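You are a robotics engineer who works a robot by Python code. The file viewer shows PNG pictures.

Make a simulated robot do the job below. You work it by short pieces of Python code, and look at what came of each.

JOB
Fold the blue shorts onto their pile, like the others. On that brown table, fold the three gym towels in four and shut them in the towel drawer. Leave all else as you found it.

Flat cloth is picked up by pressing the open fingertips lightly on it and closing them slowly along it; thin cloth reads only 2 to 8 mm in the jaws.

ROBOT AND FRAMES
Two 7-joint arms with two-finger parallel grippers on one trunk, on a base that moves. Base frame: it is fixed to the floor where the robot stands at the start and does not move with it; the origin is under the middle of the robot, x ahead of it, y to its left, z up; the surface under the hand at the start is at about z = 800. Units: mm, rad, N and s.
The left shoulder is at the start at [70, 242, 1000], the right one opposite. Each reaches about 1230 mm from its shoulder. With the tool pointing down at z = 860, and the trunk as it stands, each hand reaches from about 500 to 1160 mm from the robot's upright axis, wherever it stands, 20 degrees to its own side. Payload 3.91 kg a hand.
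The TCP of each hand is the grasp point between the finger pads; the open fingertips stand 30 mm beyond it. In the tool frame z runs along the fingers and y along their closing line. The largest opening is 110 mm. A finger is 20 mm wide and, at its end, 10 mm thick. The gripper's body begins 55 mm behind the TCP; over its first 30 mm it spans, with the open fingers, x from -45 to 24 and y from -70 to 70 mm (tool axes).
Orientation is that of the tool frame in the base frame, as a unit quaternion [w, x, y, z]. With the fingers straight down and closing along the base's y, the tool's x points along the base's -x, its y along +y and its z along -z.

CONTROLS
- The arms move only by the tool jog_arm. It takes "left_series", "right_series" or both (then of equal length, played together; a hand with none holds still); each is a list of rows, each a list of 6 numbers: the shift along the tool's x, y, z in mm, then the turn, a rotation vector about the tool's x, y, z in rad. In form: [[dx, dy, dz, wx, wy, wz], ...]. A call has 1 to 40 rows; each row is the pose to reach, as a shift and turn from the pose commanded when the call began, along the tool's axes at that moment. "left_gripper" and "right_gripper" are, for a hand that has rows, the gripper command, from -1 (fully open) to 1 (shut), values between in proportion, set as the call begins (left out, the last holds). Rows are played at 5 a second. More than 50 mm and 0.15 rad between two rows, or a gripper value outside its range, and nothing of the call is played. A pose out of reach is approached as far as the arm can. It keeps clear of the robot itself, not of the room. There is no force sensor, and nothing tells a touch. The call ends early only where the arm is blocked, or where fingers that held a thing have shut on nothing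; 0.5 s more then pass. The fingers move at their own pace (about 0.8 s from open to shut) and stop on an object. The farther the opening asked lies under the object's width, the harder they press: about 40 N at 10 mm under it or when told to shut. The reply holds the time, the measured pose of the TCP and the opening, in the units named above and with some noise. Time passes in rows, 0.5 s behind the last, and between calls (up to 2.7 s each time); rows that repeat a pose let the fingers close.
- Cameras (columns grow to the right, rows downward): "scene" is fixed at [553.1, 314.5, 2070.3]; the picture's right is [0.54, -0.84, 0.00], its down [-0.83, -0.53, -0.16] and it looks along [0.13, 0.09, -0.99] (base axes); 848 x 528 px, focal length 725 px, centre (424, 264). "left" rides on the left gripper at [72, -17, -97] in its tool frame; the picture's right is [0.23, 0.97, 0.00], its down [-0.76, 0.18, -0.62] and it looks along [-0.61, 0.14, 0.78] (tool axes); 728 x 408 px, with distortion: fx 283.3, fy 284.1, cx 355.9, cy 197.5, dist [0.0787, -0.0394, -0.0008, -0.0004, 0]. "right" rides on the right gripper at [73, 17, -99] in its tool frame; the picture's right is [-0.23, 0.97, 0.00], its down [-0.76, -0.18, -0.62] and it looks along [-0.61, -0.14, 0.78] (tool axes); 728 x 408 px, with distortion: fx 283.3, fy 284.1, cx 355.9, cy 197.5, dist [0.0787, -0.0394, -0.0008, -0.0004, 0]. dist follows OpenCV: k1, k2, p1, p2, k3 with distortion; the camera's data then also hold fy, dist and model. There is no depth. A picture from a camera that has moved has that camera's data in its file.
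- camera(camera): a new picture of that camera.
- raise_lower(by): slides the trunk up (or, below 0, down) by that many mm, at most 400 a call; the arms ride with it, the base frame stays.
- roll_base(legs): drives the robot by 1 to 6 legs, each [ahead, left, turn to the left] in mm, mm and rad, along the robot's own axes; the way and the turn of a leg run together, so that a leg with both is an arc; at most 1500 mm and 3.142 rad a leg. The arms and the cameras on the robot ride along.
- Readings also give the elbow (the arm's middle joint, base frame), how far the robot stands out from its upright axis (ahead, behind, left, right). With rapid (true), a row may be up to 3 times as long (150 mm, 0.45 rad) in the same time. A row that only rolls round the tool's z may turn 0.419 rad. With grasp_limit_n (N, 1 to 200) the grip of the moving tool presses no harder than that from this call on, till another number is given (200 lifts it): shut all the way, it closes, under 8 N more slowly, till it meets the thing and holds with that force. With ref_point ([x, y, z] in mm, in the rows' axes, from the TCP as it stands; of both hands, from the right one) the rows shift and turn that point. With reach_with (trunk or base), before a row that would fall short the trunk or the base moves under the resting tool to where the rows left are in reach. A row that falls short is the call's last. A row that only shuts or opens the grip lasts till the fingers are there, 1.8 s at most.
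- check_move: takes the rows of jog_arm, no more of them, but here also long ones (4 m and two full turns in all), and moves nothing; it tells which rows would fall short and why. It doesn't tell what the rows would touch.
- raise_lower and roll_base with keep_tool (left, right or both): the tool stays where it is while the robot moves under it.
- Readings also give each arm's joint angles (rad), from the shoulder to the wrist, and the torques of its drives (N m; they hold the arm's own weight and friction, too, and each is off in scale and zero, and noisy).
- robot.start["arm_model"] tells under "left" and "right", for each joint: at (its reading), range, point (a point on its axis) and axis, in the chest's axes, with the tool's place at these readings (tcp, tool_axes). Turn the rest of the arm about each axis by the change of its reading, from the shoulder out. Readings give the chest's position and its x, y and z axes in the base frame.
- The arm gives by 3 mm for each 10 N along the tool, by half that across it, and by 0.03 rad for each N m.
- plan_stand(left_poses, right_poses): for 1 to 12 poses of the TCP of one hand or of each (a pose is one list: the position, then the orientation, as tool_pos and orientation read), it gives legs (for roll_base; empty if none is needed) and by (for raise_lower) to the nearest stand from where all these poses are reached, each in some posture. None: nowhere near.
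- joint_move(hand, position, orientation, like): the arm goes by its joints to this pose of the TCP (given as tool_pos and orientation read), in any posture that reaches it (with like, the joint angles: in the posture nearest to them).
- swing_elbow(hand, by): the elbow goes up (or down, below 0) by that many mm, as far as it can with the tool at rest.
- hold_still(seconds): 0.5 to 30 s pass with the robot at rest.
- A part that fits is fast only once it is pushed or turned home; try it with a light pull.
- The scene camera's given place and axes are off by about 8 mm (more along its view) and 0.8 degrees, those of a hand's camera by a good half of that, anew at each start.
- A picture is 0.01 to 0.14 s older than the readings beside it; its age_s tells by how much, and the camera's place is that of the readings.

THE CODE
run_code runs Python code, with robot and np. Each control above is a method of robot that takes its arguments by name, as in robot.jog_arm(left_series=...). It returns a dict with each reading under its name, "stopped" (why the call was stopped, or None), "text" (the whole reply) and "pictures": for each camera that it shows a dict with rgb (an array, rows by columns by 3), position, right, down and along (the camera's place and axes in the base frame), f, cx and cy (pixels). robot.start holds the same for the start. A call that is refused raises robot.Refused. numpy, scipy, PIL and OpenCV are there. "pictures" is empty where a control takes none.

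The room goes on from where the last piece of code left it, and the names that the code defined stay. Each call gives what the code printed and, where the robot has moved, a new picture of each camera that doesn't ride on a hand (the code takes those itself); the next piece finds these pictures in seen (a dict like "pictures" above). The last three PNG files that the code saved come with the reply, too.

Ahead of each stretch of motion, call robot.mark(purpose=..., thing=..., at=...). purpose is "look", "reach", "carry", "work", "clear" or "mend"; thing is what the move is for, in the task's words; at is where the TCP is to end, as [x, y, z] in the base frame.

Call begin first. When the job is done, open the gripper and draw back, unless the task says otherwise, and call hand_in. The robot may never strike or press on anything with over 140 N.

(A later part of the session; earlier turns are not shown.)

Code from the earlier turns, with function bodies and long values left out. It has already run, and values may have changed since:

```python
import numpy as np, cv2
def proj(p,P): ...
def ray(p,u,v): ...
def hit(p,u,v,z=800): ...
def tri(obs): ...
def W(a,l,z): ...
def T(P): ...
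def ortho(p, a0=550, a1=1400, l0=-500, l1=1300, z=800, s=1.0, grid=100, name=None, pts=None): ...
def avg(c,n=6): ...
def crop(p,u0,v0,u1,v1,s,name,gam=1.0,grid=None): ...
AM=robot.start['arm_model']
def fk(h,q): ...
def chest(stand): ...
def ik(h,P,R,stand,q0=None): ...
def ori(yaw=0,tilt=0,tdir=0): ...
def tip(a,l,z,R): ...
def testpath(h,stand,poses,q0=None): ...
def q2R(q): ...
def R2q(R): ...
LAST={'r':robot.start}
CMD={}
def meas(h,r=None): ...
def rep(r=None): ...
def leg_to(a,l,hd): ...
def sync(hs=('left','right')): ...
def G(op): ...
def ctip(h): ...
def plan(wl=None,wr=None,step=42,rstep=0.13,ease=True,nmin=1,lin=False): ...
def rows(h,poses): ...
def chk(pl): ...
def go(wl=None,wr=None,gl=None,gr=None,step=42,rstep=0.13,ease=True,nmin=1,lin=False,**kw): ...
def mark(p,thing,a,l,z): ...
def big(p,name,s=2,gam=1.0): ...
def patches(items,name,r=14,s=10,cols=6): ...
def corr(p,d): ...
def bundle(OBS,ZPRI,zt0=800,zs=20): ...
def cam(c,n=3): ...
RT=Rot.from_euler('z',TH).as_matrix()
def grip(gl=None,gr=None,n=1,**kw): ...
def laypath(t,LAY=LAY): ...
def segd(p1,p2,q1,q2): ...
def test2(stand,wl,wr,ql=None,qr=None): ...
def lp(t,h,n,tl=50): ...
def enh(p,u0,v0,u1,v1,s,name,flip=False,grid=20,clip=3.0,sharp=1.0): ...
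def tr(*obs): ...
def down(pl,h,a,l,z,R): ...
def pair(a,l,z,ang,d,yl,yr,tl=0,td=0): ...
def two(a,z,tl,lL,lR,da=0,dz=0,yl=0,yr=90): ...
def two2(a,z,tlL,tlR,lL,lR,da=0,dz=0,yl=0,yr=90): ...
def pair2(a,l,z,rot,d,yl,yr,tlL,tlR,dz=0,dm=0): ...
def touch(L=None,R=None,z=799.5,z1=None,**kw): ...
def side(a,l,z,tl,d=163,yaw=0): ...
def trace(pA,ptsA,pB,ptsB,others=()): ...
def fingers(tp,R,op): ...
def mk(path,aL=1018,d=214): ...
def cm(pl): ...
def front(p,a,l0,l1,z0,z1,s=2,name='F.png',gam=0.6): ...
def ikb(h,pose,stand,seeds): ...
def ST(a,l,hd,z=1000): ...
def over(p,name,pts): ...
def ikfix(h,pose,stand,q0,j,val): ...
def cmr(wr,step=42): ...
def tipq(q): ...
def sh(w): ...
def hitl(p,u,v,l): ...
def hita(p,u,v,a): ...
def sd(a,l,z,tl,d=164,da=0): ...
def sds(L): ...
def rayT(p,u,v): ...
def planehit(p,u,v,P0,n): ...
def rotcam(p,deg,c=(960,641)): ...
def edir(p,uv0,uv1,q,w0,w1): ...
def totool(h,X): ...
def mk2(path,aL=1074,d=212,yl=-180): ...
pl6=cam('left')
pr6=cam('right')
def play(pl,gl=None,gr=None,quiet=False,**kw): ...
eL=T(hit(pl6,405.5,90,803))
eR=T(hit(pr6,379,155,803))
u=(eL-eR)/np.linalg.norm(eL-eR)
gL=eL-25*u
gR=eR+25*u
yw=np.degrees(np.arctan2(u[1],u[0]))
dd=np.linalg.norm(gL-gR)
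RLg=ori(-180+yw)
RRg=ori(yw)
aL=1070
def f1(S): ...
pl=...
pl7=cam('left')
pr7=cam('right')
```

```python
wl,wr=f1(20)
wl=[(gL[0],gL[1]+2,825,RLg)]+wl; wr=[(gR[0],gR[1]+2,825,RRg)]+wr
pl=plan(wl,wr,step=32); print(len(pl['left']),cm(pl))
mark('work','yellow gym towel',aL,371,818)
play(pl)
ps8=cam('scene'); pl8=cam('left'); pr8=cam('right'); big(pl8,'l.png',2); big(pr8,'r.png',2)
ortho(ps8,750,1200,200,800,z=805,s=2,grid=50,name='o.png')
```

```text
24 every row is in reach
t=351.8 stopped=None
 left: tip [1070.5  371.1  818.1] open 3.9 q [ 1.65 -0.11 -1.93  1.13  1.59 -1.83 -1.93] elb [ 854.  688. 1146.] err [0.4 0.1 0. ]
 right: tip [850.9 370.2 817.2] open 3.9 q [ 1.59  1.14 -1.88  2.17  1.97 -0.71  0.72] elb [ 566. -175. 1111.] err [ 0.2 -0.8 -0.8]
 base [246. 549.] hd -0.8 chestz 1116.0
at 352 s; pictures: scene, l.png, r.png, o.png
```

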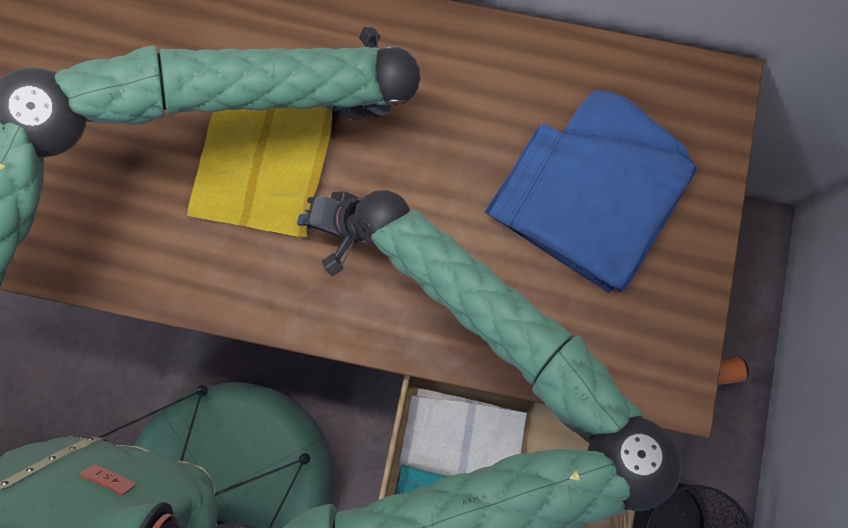

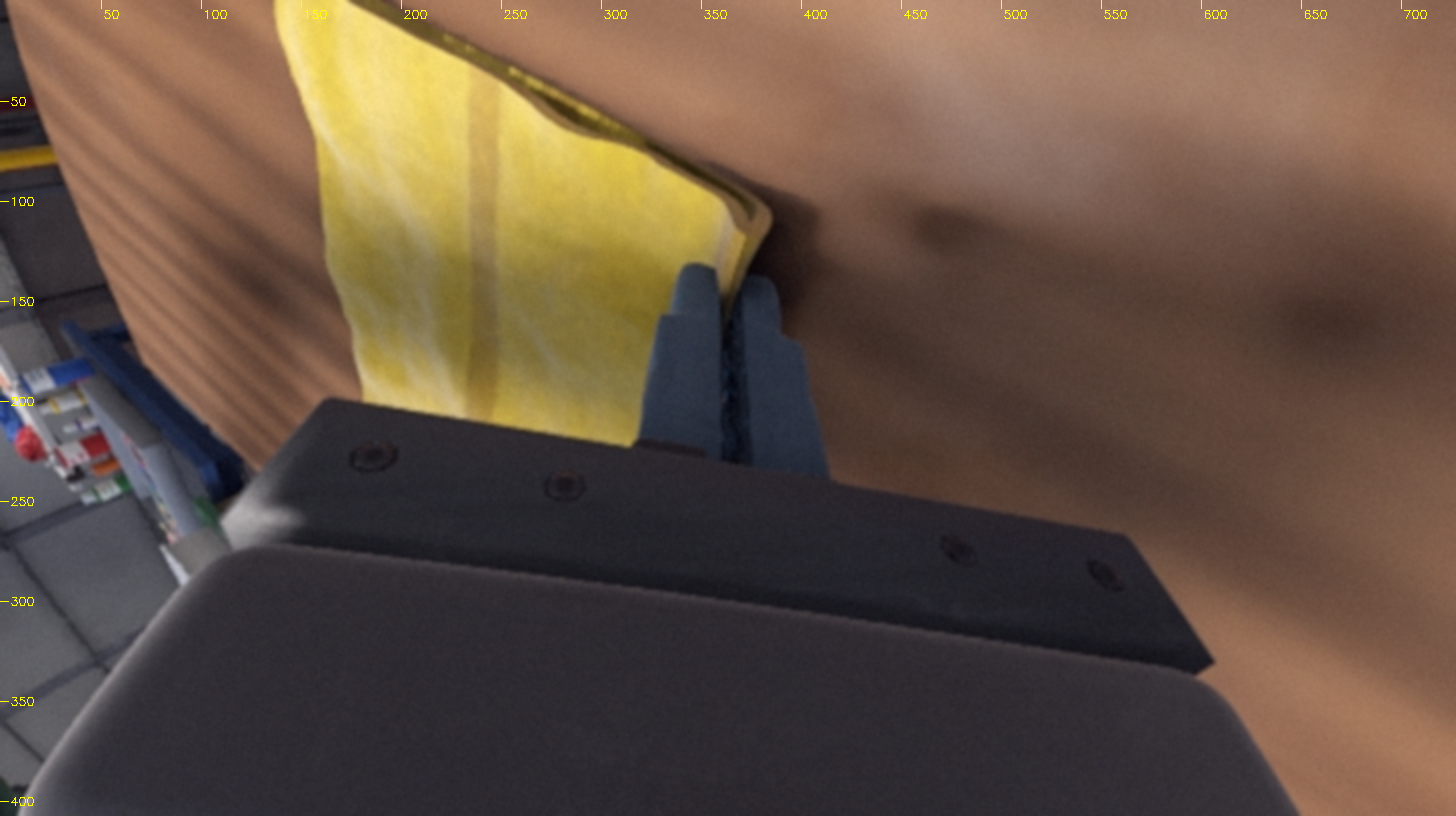

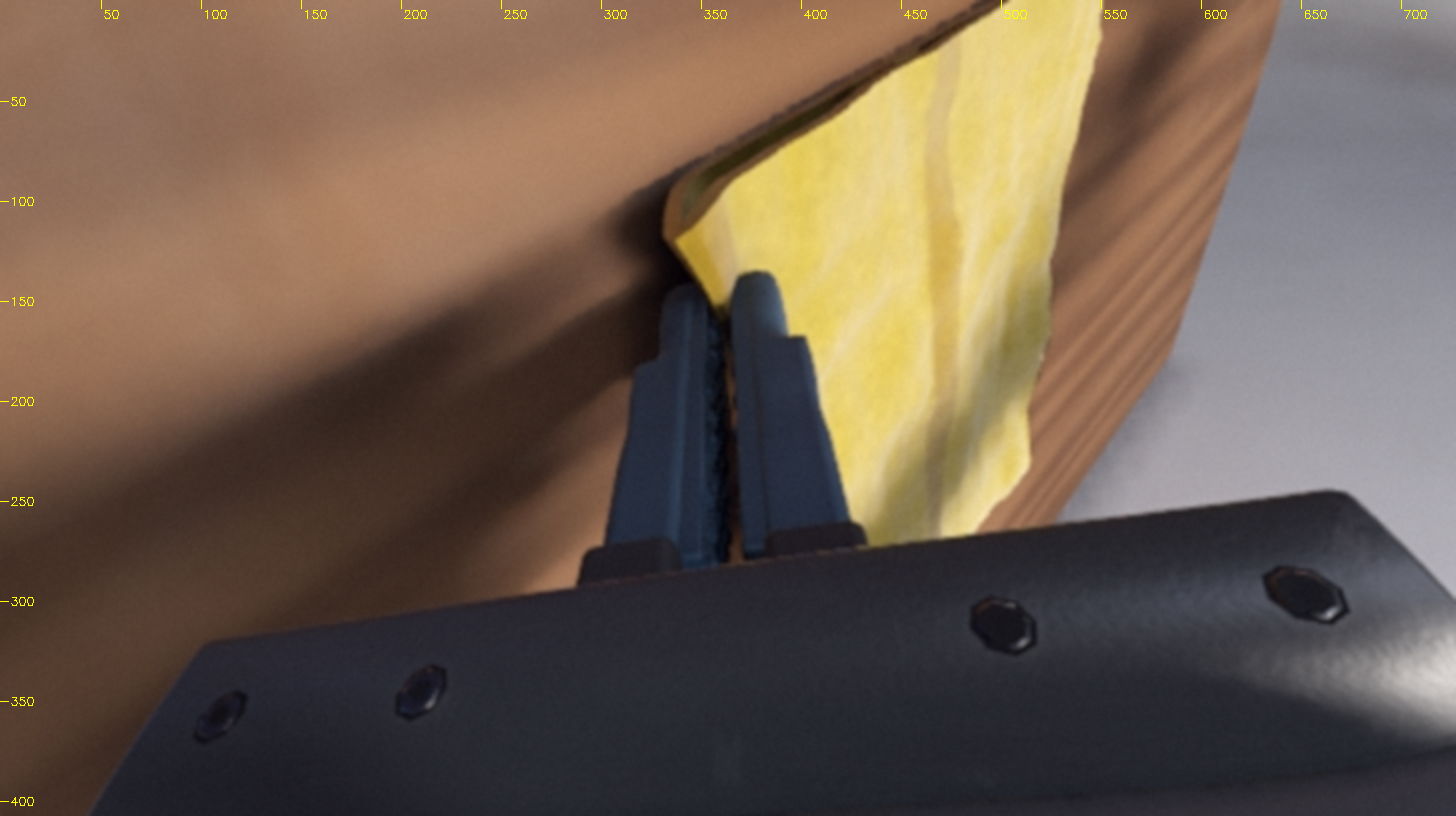

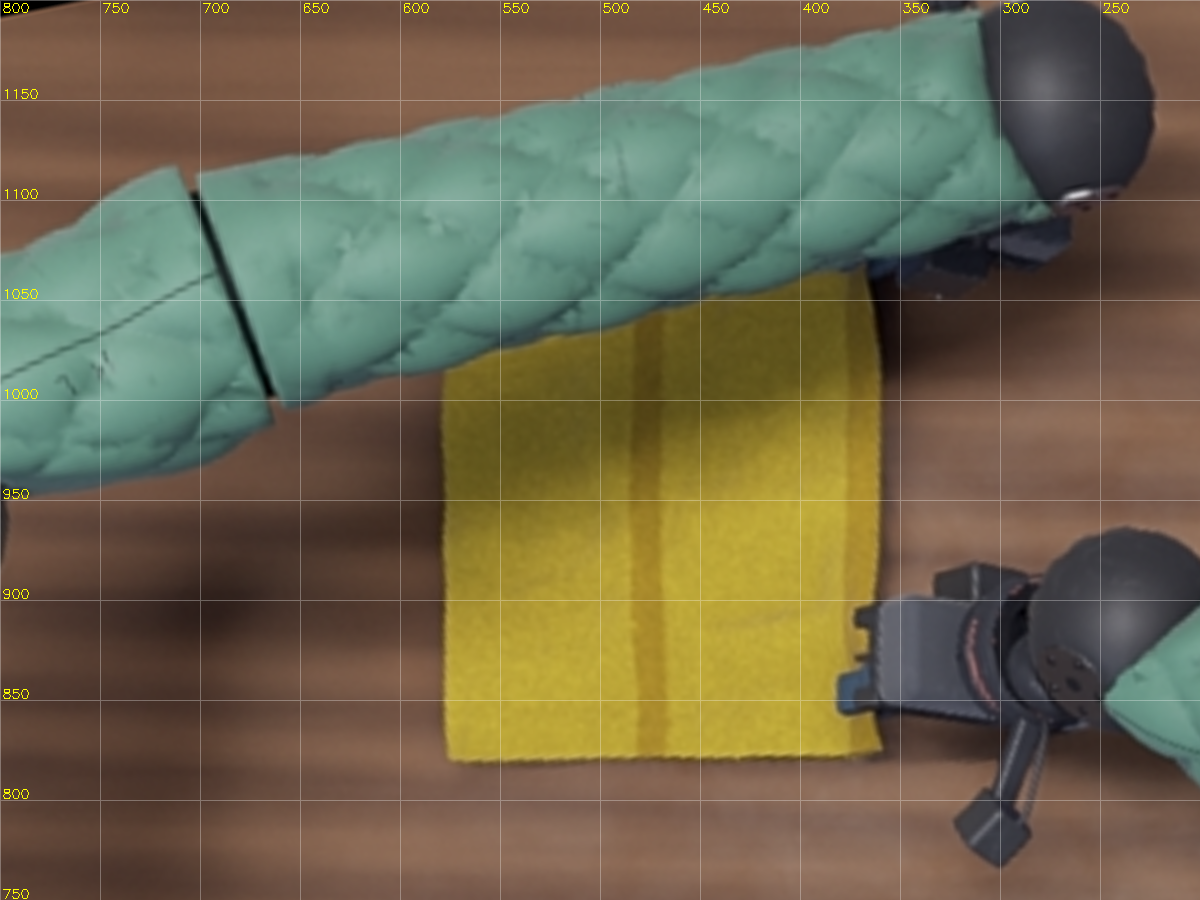

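```python
aR=aL-dd
wl=[(aL,366,816,ori(-180,34,90)),(aL,348,826,ori(-180,34,90)),(aL,332,858,ori(-180,28,90)),(1060,400,900,ori(-160,12,90)),(1010,520,895,ori(-115,2,90)),(958,546,868,ori(-90))]
wr=[(aR,366,816,ori(0,44,90)),(aR,346,826,ori(0,44,90)),(aR,328,858,ori(0,36,90)),(858,335,900,ori(20,20,90)),(905,370,895,ori(65,5,90)),(958,390,868,ori(90))]
plx=plan(wl,wr,step=36,rstep=0.14); t=cm(plx); print(len(plx['left']),t)
assert 'every row' in t
mark('clear','yellow gym towel',aL,332,858)
go(wl[:1],wr[:1],gl=20,gr=20,nmin=2,quiet=True)
pl=plan(wl[1:],wr[1:],step=36,rstep=0.14); k=4
play({h:p[:k] for h,p in pl.items()},quiet=True)
mark('reach','yellow gym towel',958,546,868)
play({h:p[k:] for h,p in pl.items()},gl=56,gr=56)
ps9=cam('scene'); pl9=cam('left'); pr9=cam('right')
ortho(ps9,780,1140,300,640,z=806,s=3,grid=20,name='o.png'); ortho(pl9,780,1140,300,640,z=806,s=3,grid=20,name='l.png'); ortho(pr9,780,1140,300,640,z=806,s=3,grid=20,name='r.png')
```

```text
16 every row is in reach
t=358.1 stopped=None
 left: tip [958.4 546.7 867.2] open 55.9 q [ 1.67  0.53 -1.74  1.89  1.61 -1.43 -0.21] elb [ 808. 1024. 1162.] err [ 0.3  0.7 -0.8]
 right: tip [958.1 390.2 866.6] open 55.9 q [ 1.79  0.75 -1.9   1.97  1.65 -1.35 -0.4 ] elb [ 722.  -44. 1201.] err [ 0.1  0.2 -1.4]
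 base [247. 549.] hd -0.8 chestz 1118.9
at 358 s; pictures: scene, o.png, l.png, r.png
```

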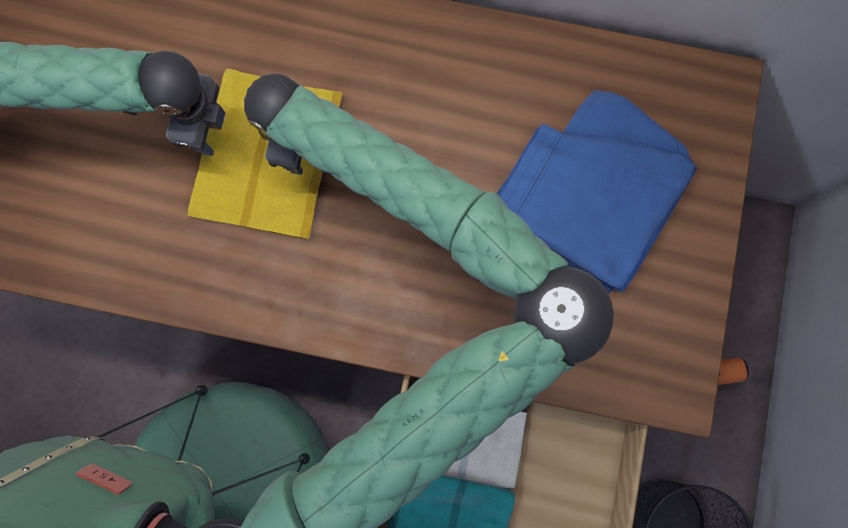

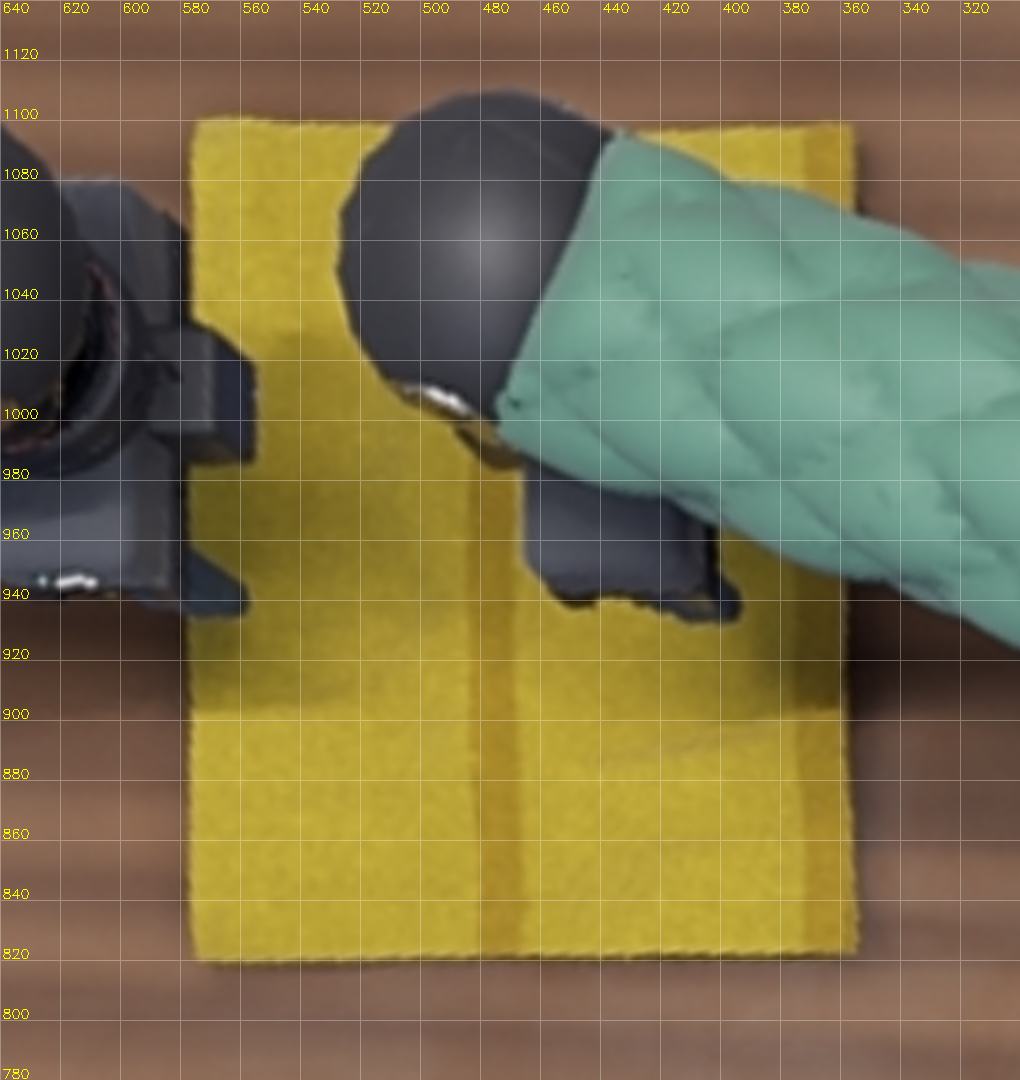

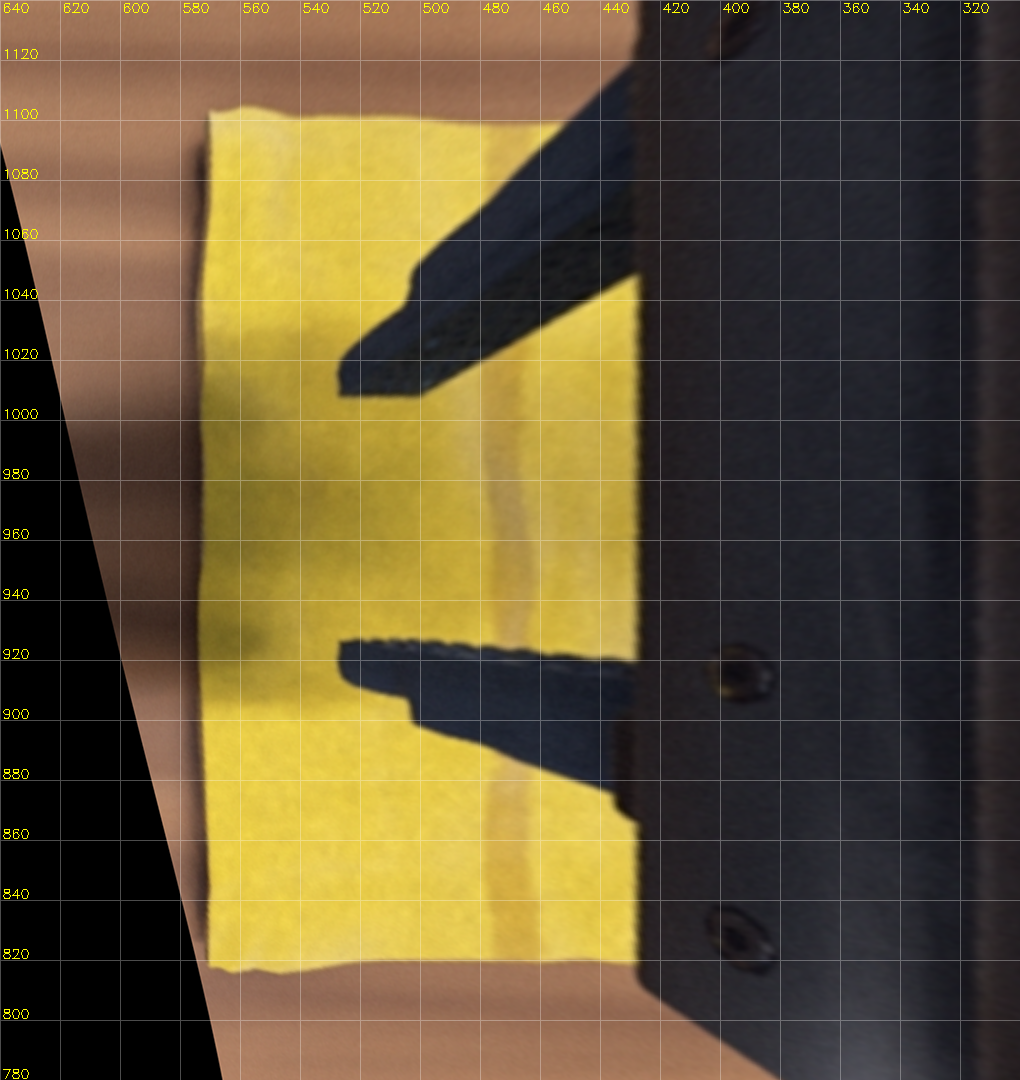

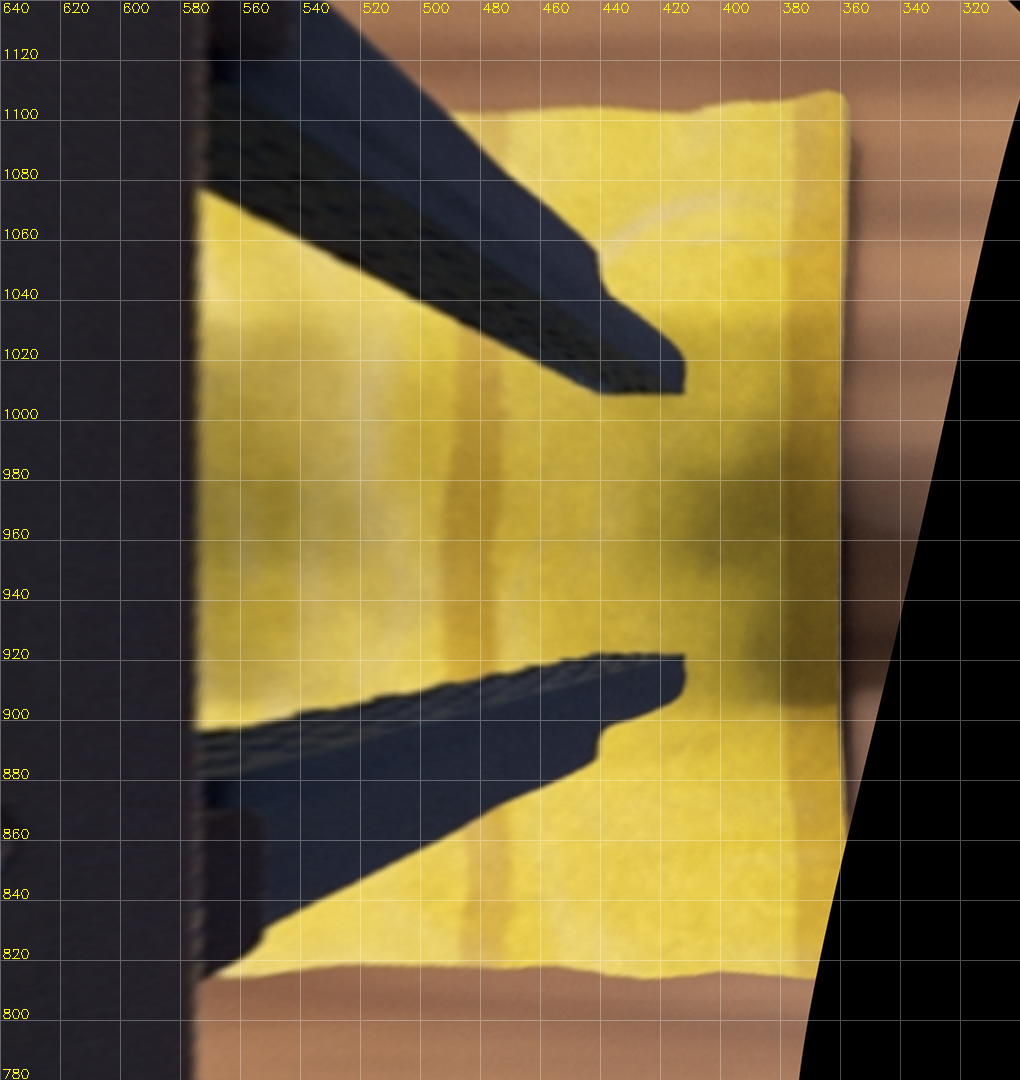

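```python
def chain(h,poses,st,q0):
    q=np.array(q0,float); out=[]
    for p in poses:
        q,e=ikb(h,p,st,[q]); m=AM[h]; r=np.array(m['range']); mg=np.minimum(q-r[:,0],r[:,1]-q)
        c,Rc=chest(st); el=T(c+Rc@fk(h,q)[2][3]) if np.ndim(fk(h,q)[2])==2 else None
        out.append((q.round(2),round(e,1),round(mg.min(),2),int(mg.argmin())+1,None if el is None else el.round()))
    return out
qL=LAST['r']['left_joint angles']; qR=LAST['r']['right_joint angles']
for st in (ST(140,490,-65,1120),ST(135,480,-55,1120)):
    print('stand',st)
    LP=[(520,-235,900,ori(-180,15,-90)),(520,-240,775,ori(-180,33,-90)),(520,-133,688,ori(-180,20,-90)),(520,-110,850,ori(-180,10,-90))]
    RP=[(364,-235,900,ori(0,15,-90)),(364,-240,775,ori(0,33,-90)),(364,-133,688,ori(0,20,-90)),(364,-110,850,ori(0,10,-90)),(240,-78,800,ori(0,45,0)),(260,-78,738,ori(0,65,0)),(450,-78,738,ori(0,68,0)),(643,-78,738,ori(0,70,0))]
    for x in chain('left',LP,st,qL): print(' L',*x)
    for x in chain('right',RP,st,qR): print(' R',*x)
```

```text
stand (140, 490, np.float64(-1.1344640137963142), 1120)
 L [ 1.68  0.58 -1.74  1.77  1.46 -1.26 -0.79] 0.0 0.75 4 [ 826.  214. 1171.]
 L [ 1.46  0.64 -1.76  1.86  0.93 -0.99 -0.57] 0.0 0.65 4 [ 846.  243. 1071.]
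 L [ 1.41  0.7  -1.84  1.96  1.01 -1.07 -0.58] 0.0 0.55 4 [ 861.  275. 1048.]
 L [ 1.6   0.73 -1.73  2.02  1.41 -1.32 -0.69] 0.0 0.49 4 [ 869.  280. 1135.]
 R [ 1.82  0.62 -1.9   1.94  1.44 -1.38  0.19] 0.0 0.58 4 [-123. -204. 1224.]
 R [ 1.68  0.56 -2.04  1.99  0.94 -1.38  0.46] 0.0 0.52 4 [ -84. -217. 1160.]
 R [ 1.56  0.52 -2.03  2.04  1.02 -1.33  0.54] 0.0 0.47 4 [ -64. -219. 1099.]
 R [ 1.71  0.59 -1.85  2.12  1.41 -1.41  0.4 ] 0.0 0.4 4 [-103. -214. 1178.]
 R [ 1.46  1.2  -1.87  2.39  1.11 -0.56  0.19] 0.0 0.13 4 [-399.  -92. 1084.]
 R [ 1.01  1.2  -1.64  2.27  0.81 -0.14  0.22] 0.0 0.24 4 [-412.  -62.  995.]
 R [ 0.87  0.81 -1.41  2.1   0.62 -0.35  0.4 ] 0.0 0.41 4 [-251. -114.  869.]
 R [ 0.91  0.45 -1.38  1.81  0.59 -0.41  0.42] 0.0 0.71 4 [ -62. -128.  820.]
stand (135, 480, np.float64(-0.9599310885968813), 1120)
 L [ 1.66  0.37 -1.71  1.67  1.48 -1.25 -0.86] 0.0 0.76 6 [ 801.  232. 1169.]
 L [ 1.45  0.44 -1.74  1.77  0.97 -0.98 -0.65] 0.0 0.74 4 [ 823.  265. 1062.]
 L [ 1.41  0.51 -1.83  1.88  1.05 -1.06 -0.65] 0.0 0.64 4 [ 840.  299. 1040.]
 L [ 1.6   0.53 -1.71  1.94  1.42 -1.32 -0.75] 0.0 0.58 4 [ 848.  301. 1134.]
 R [ 1.84  0.84 -1.93  2.05  1.41 -1.42  0.25] 0.0 0.46 4 [-122. -243. 1213.]
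 R [ 1.69  0.77 -2.06  2.1   0.91 -1.44  0.52] 0.0 0.41 4 [ -77. -256. 1154.]
 R [ 1.55  0.71 -2.05  2.14  0.98 -1.37  0.62] 0.0 0.37 4 [ -47. -259. 1097.]
 R [ 1.72  0.79 -1.87  2.22  1.39 -1.44  0.48] 0.0 0.29 4 [ -90. -253. 1173.]
 R [ 1.38  1.42 -1.83  2.43  1.12 -0.53  0.16] 18.4 0.08 4 [-393. -115. 1087.]
 R [ 0.52  1.38 -1.2   2.35  0.43 -0.14  0.56] 0.0 0.16 4 [-408.  -84. 1007.]
 R [ 0.68  0.97 -1.23  2.19  0.45 -0.38  0.55] 0.0 0.32 4 [-248. -144.  870.]
 R [ 0.81  0.61 -1.26  1.91  0.45 -0.46  0.53] 0.0 0.6 4 [ -57. -161.  810.]
at 358 s; pictures: none, as the robot has not moved
```

```python
mark('reach','yellow gym towel',959.5,545,803)
pl=plan([(959.5,545,815,ori(-90))],[(960,389,815,ori(90))],step=28,ease=False)
down(pl,'left',959.5,545,803,ori(-90)); down(pl,'right',960,389,803,ori(90))
play(pl)
grip(gl=0,gr=0,grasp_limit_n=30)
pl7=cam('left'); pr7=cam('right'); enh(pl7,200,20,520,240,3,'l.png',clip=1.5); enh(pr7,200,20,520,240,3,'r.png',clip=1.5)
```

```text
t=359.1 stopped=None
 left: tip [960.2 545.2 806. ] open 55.9 q [ 1.61  0.52 -1.79  1.87  1.54 -1.37 -0.21] elb [ 813. 1018. 1133.] err [0.6 0.3 3. ]
 right: tip [960.8 389.  805.9] open 55.9 q [ 1.73  0.73 -1.94  1.95  1.58 -1.28 -0.4 ] elb [ 732.  -38. 1174.] err [ 0.7 -0.1  2.9]
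 base [247. 549.] hd -0.8 chestz 1118.4
t=361.5 stopped=None
 left: tip [960.1 544.9 806.5] open 10.4 q [ 1.61  0.52 -1.79  1.86  1.54 -1.37 -0.21] elb [ 813. 1017. 1132.] err [ 0.5 -0.1  3.5]
 right: tip [960.6 389.8 806. ] open 9.6 q [ 1.73  0.73 -1.94  1.94  1.58 -1.28 -0.4 ] elb [ 732.  -37. 1173.] err [0.6 0.7 3. ]
 base [247. 549.] hd -0.8 chestz 1118.0
at 362 s; pictures: scene, l.png, r.png
```

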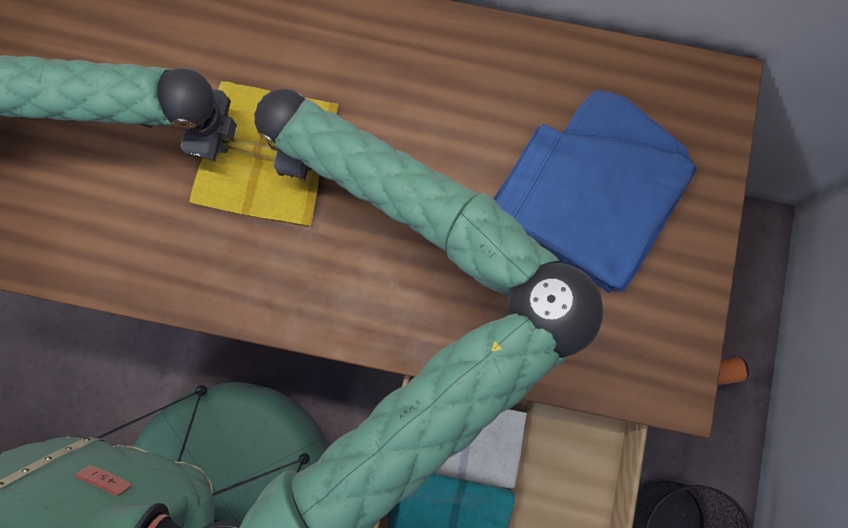

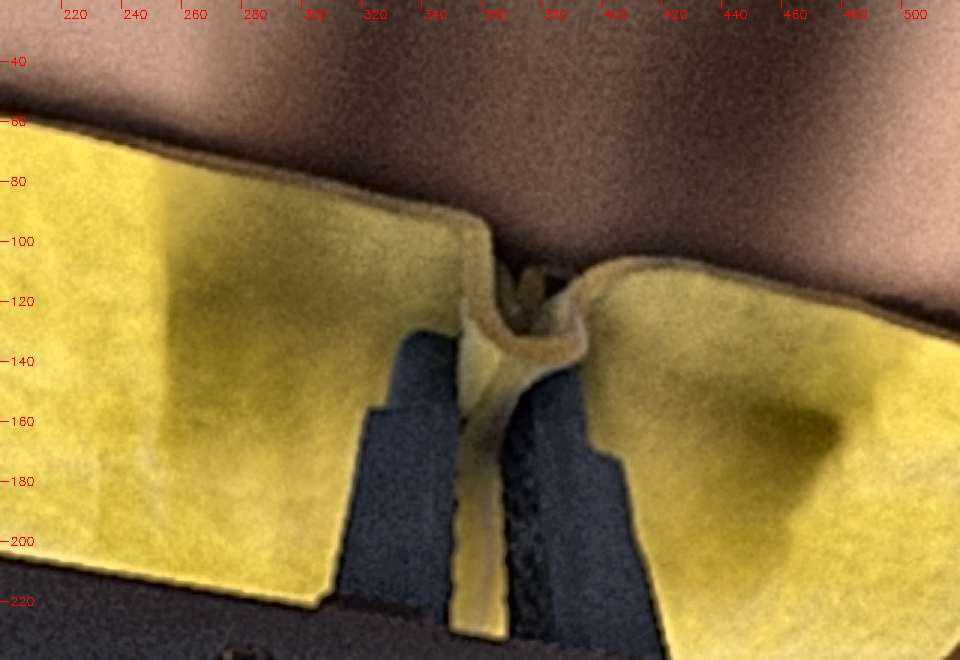

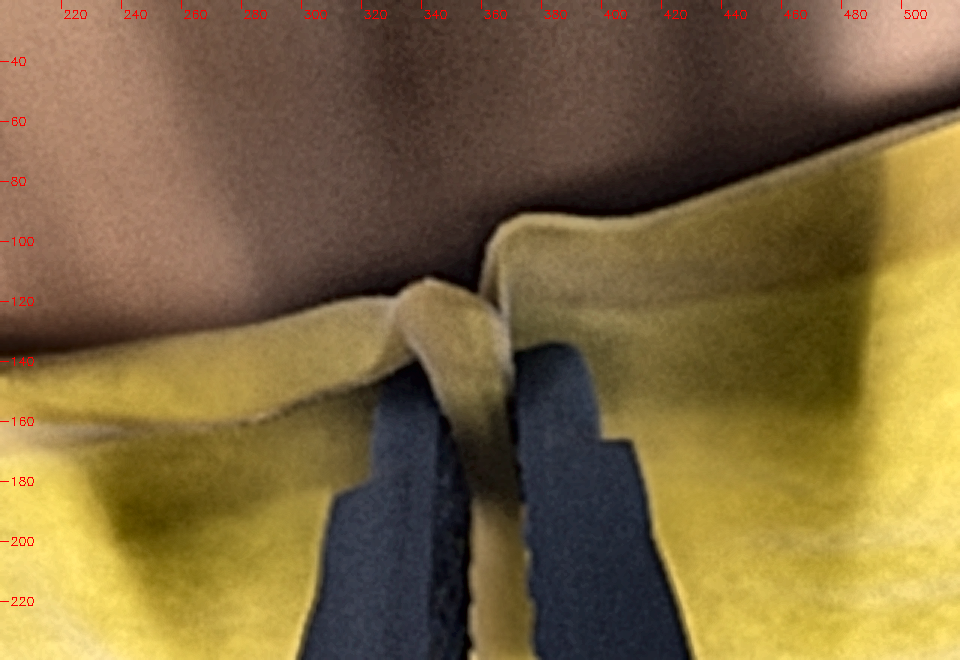

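```python
def pr2(a,l,z,th,tl=0,d=156):
    """pair centre; th: turn of the pair (0: side by side along l); tl>0: fingers tilted toward the pair's forward"""
    t=np.radians(th); u=np.array([-np.sin(t),np.cos(t)])*d/2
    return (a+u[0],l+u[1],z,ori(-90+th,tl,th)),(a-u[0],l-u[1],z,ori(90+th,tl,th))
def prs(L):
    w=[pr2(*x) for x in L]; return [x[0] for x in w],[x[1] for x in w]
wl,wr=prs([(960,467,840,0),(966,470,915,0),(1000,488,985,-8)])
pl=plan(wl,wr,step=32); t=cm(pl); print(t); assert 'every row' in t
mark('carry','yellow gym towel',1000,488,985)
play(pl)
mark('carry','yellow gym towel',442,-215,985)
leg=leg_to(140,490,-65); print(leg)
LAST['r']=robot.roll_base(legs=[leg]); print(LAST['r']['stopped']); sync(); rep()
ps10=cam('scene'); pl10=cam('left'); pr10=cam('right'); big(pl10,'l.png',2); big(pr10,'r.png',2)
```

```text
every row is in reach
t=363.6 stopped=None
 left: tip [1011.4  566.   984.8] open 8.8 q [ 1.77  0.54 -1.66  1.76  1.74 -1.55 -0.47] elb [ 800. 1027. 1213.] err [ 0.6  0.8 -0.2]
 right: tip [988.9 411.2 984.3] open 8.3 q [ 1.91  0.69 -1.82  1.87  1.8  -1.46 -0.32] elb [ 727.  -19. 1257.] err [-0.2  0.5 -0.7]
 base [247. 549.] hd -0.8 chestz 1118.9
[-60.622264442021546, -113.05264659485137, -1.120652834145454]
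None
t=367.2 stopped=None
 left: tip [ 499.1 -185.6  984.2] open 8.8 q [ 1.77  0.54 -1.65  1.76  1.74 -1.55 -0.48] elb [ 817.  209. 1213.] err [0. 0. 0.]
 right: tip [ 350.9 -235.1  983.8] open 7.8 q [ 1.91  0.69 -1.82  1.87  1.8  -1.46 -0.31] elb [-152. -192. 1257.] err [0. 0. 0.]
 base [138. 489.] hd -64.0 chestz 1118.8
at 369 s; pictures: scene, l.png, r.png
```

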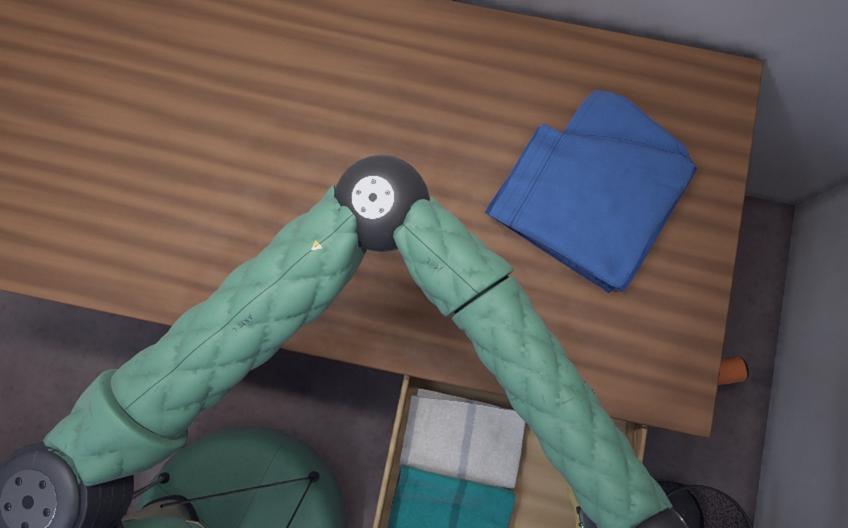

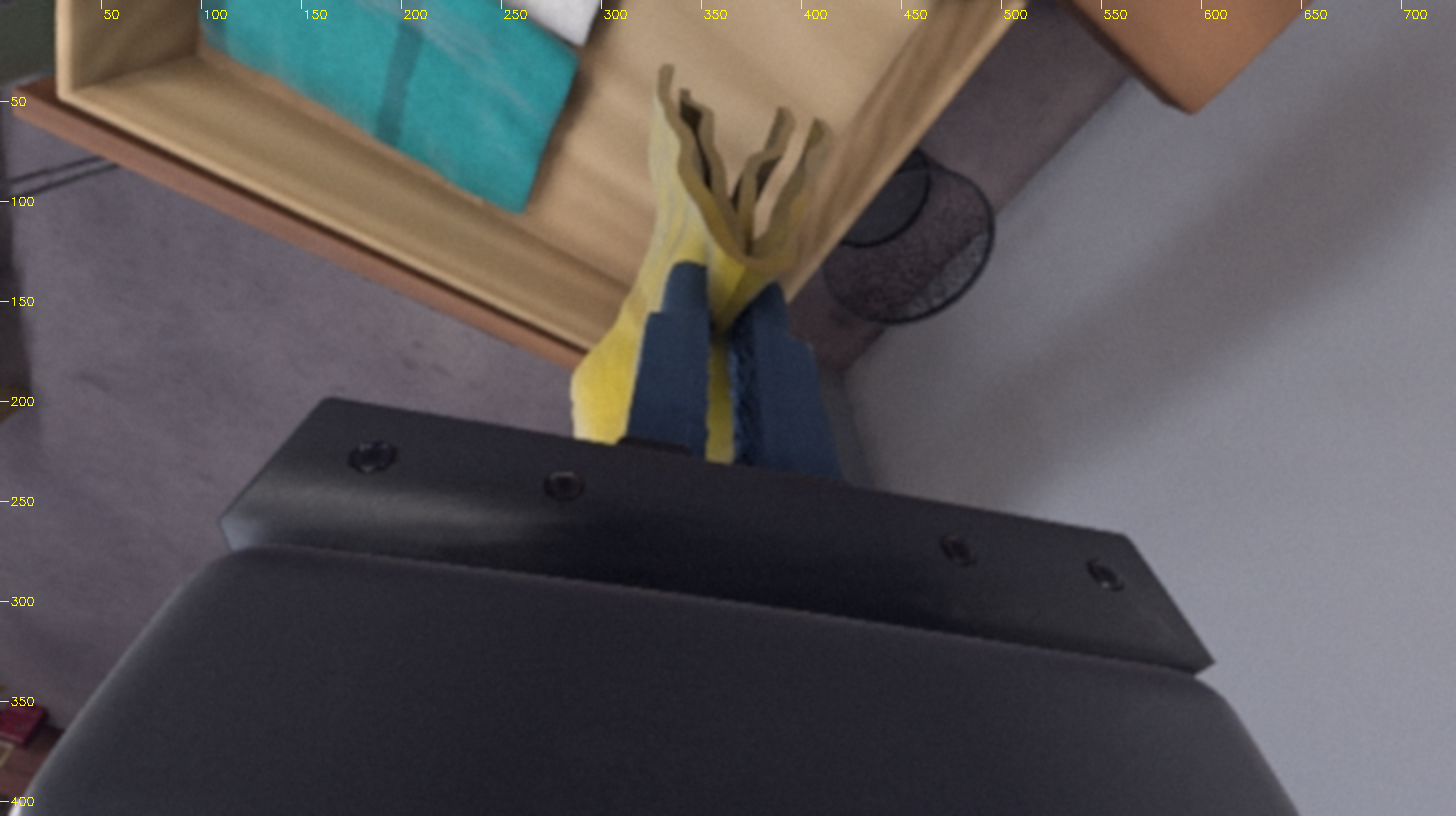

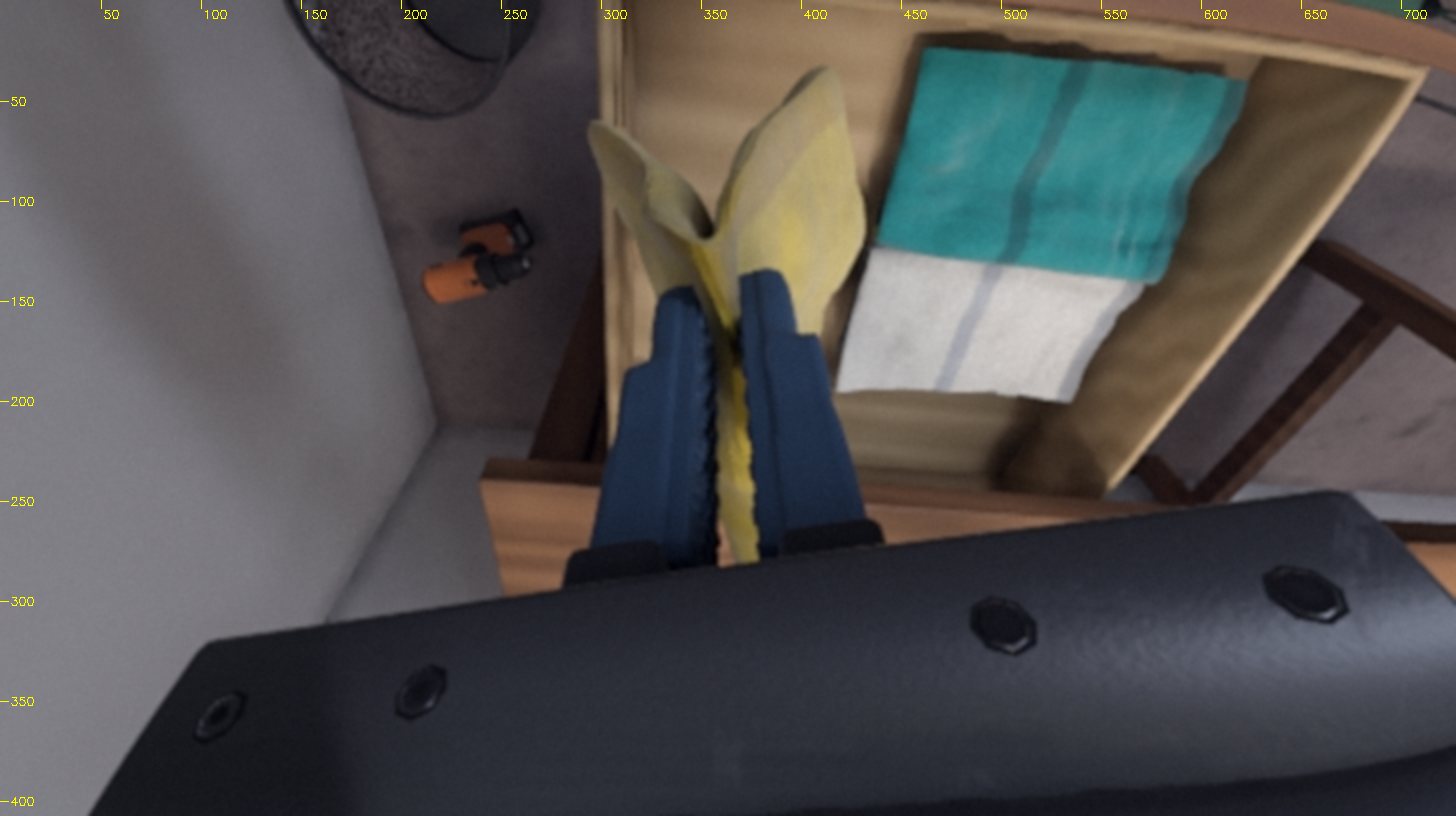

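```python
print('teal corners',[T(hit(pr10,u,v,662)).round() for u,v in ((461,24),(438,121))],[T(hit(pl10,u,v,662)).round() for u,v in ((259,106),(289,29))])
print('white',[T(hit(pr10,u,v,662)).round() for u,v in ((435,124),(417,195))],T(hit(pl10,291,23,662)).round())
print('rim inner right',[T(hit(pr10,u,v,757)).round() for u,v in ((305,5),(308,100),(310,200))],[T(hit(pl10,u,v,757)).round() for u,v in ((505,3),(450,75),(400,140))])
print('front inner top',[T(hit(pl10,u,v,757)).round() for u,v in ((38,45),(150,100),(280,163))])
for z in (865,875,885):
    print(z,'far ends',[T(hit(pl10,u,v,z)).round() for u,v in ((333,33),(342,46),(392,55),(410,62))],'near ends',[T(hit(pr10,u,v,z)).round() for u,v in ((413,36),(298,63))])
ortho(pr10,220,660,-380,180,z=757,s=2,grid=20,name='r.png'); ortho(pl10,220,660,-380,180,z=757,s=2,grid=20,name='l.png')
```

```text
teal corners [array([ 329., -102.,  662.]), array([461., -93., 662.])] [array([ 327., -102.,  662.]), array([ 453., -101.,  662.])]
white [array([466., -97., 662.]), array([613., -91., 662.])] [ 461. -101.  662.]
rim inner right [array([ 319., -292.,  757.]), array([ 412., -290.,  757.]), array([ 568., -288.,  757.])] [array([ 615., -292.,  757.]), array([ 534., -293.,  757.]), array([ 435., -295.,  757.])]
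front inner top [array([310., 123., 757.]), array([310.,   6., 757.]), array([ 310., -166.,  757.])]
865 far ends [array([ 518., -150.,  865.]), array([ 514., -161.,  865.]), array([ 530., -198.,  865.]), array([ 533., -214.,  865.])] near ends [array([ 318., -199.,  865.]), array([ 344., -283.,  865.])]
875 far ends [array([ 520., -150.,  875.]), array([ 516., -160.,  875.]), array([ 531., -196.,  875.]), array([ 535., -211.,  875.])] near ends [array([ 316., -201.,  875.]), array([ 341., -281.,  875.])]
885 far ends [array([ 521., -150.,  885.]), array([ 518., -159.,  885.]), array([ 532., -194.,  885.]), array([ 536., -209.,  885.])] near ends [array([ 315., -203.,  885.]), array([ 339., -280.,  885.])]
at 369 s; pictures: r.png, l.png
```

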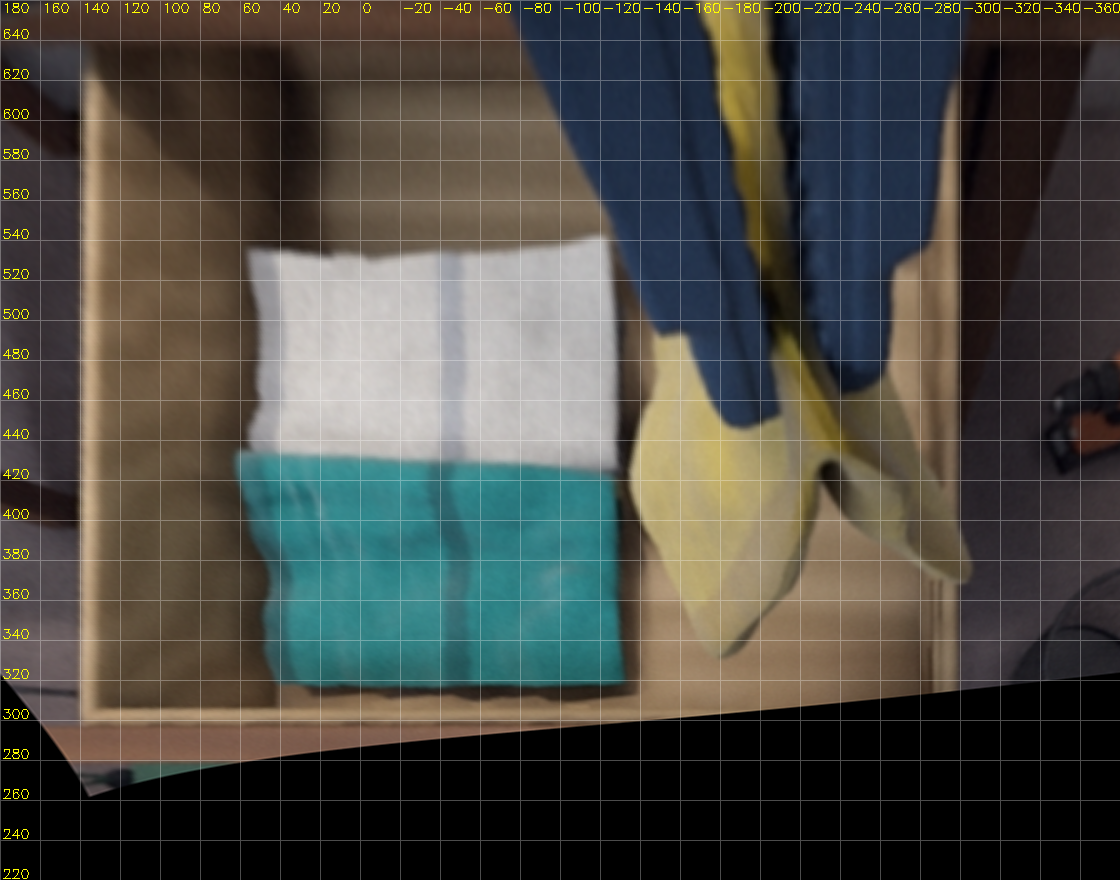

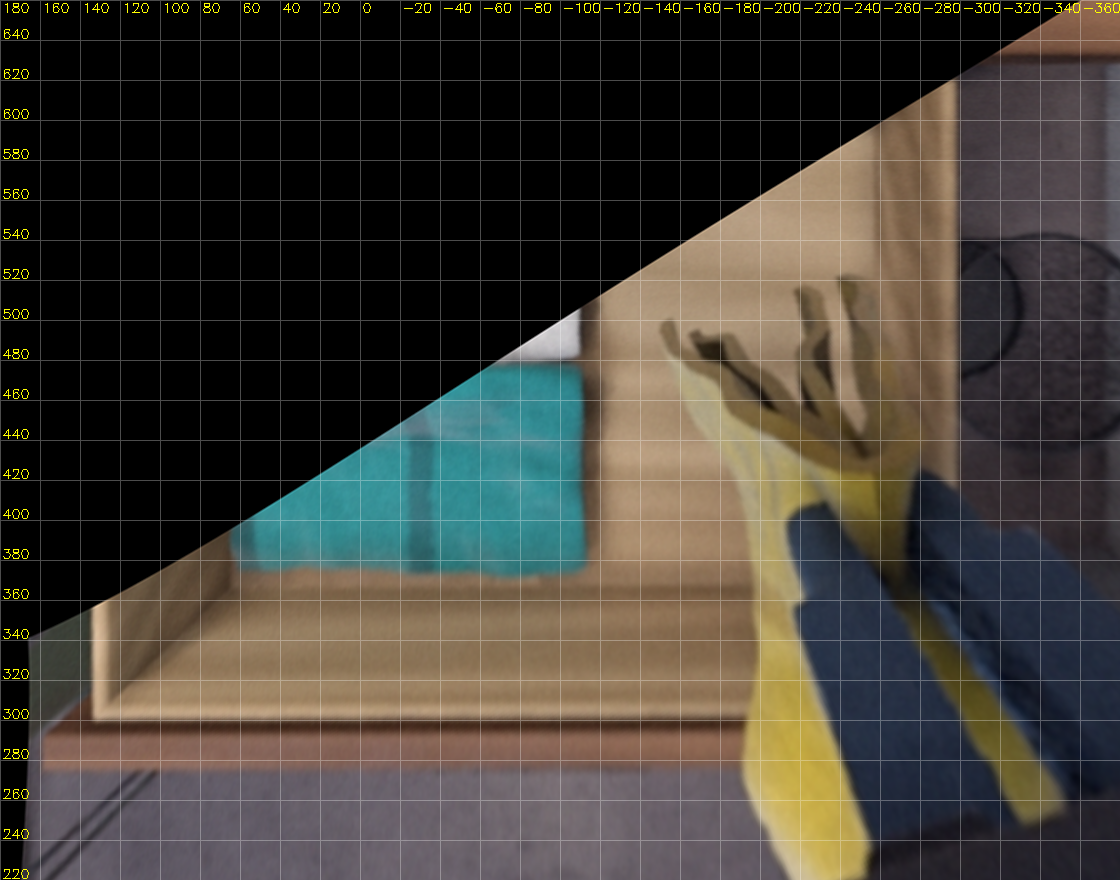

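```python
AC=440
wl,wr=prs([(436,-208,905,-86,20),(AC,-212,835,-90,34),(AC,-216,785,-90,37)])
wl2,wr2=prs([(AC,-212,765,-90,37),(AC,-196,752,-90,36),(AC,-163,733,-90,32),(AC,-130,706,-90,26),(AC,-112,690,-90,22)])
t=cm(plan(wl+wl2,wr+wr2,step=32)); print(t); assert 'every row' in t
mark('carry','yellow gym towel',AC,-112,690)
go(wl,wr,step=32,rstep=0.11)
pl11=cam('left'); pr11=cam('right'); big(pl11,'l.png',2); big(pr11,'r.png',2)
```

```text
every row is in reach
t=372.0 stopped=None
 left: tip [ 518.6 -214.8  785.8] open 8.6 q [ 1.5   0.68 -1.78  1.97  0.82 -0.99 -0.47] elb [ 863.  269. 1079.] err [0.7 1.2 0.7]
 right: tip [ 360.7 -216.8  785.5] open 7.5 q [ 1.77  0.55 -2.12  2.09  0.89 -1.42  0.59] elb [ -70. -215. 1195.] err [-1.5 -0.9  0.5]
 base [139. 489.] hd -63.9 chestz 1119.0
at 373 s; pictures: scene, l.png, r.png
```

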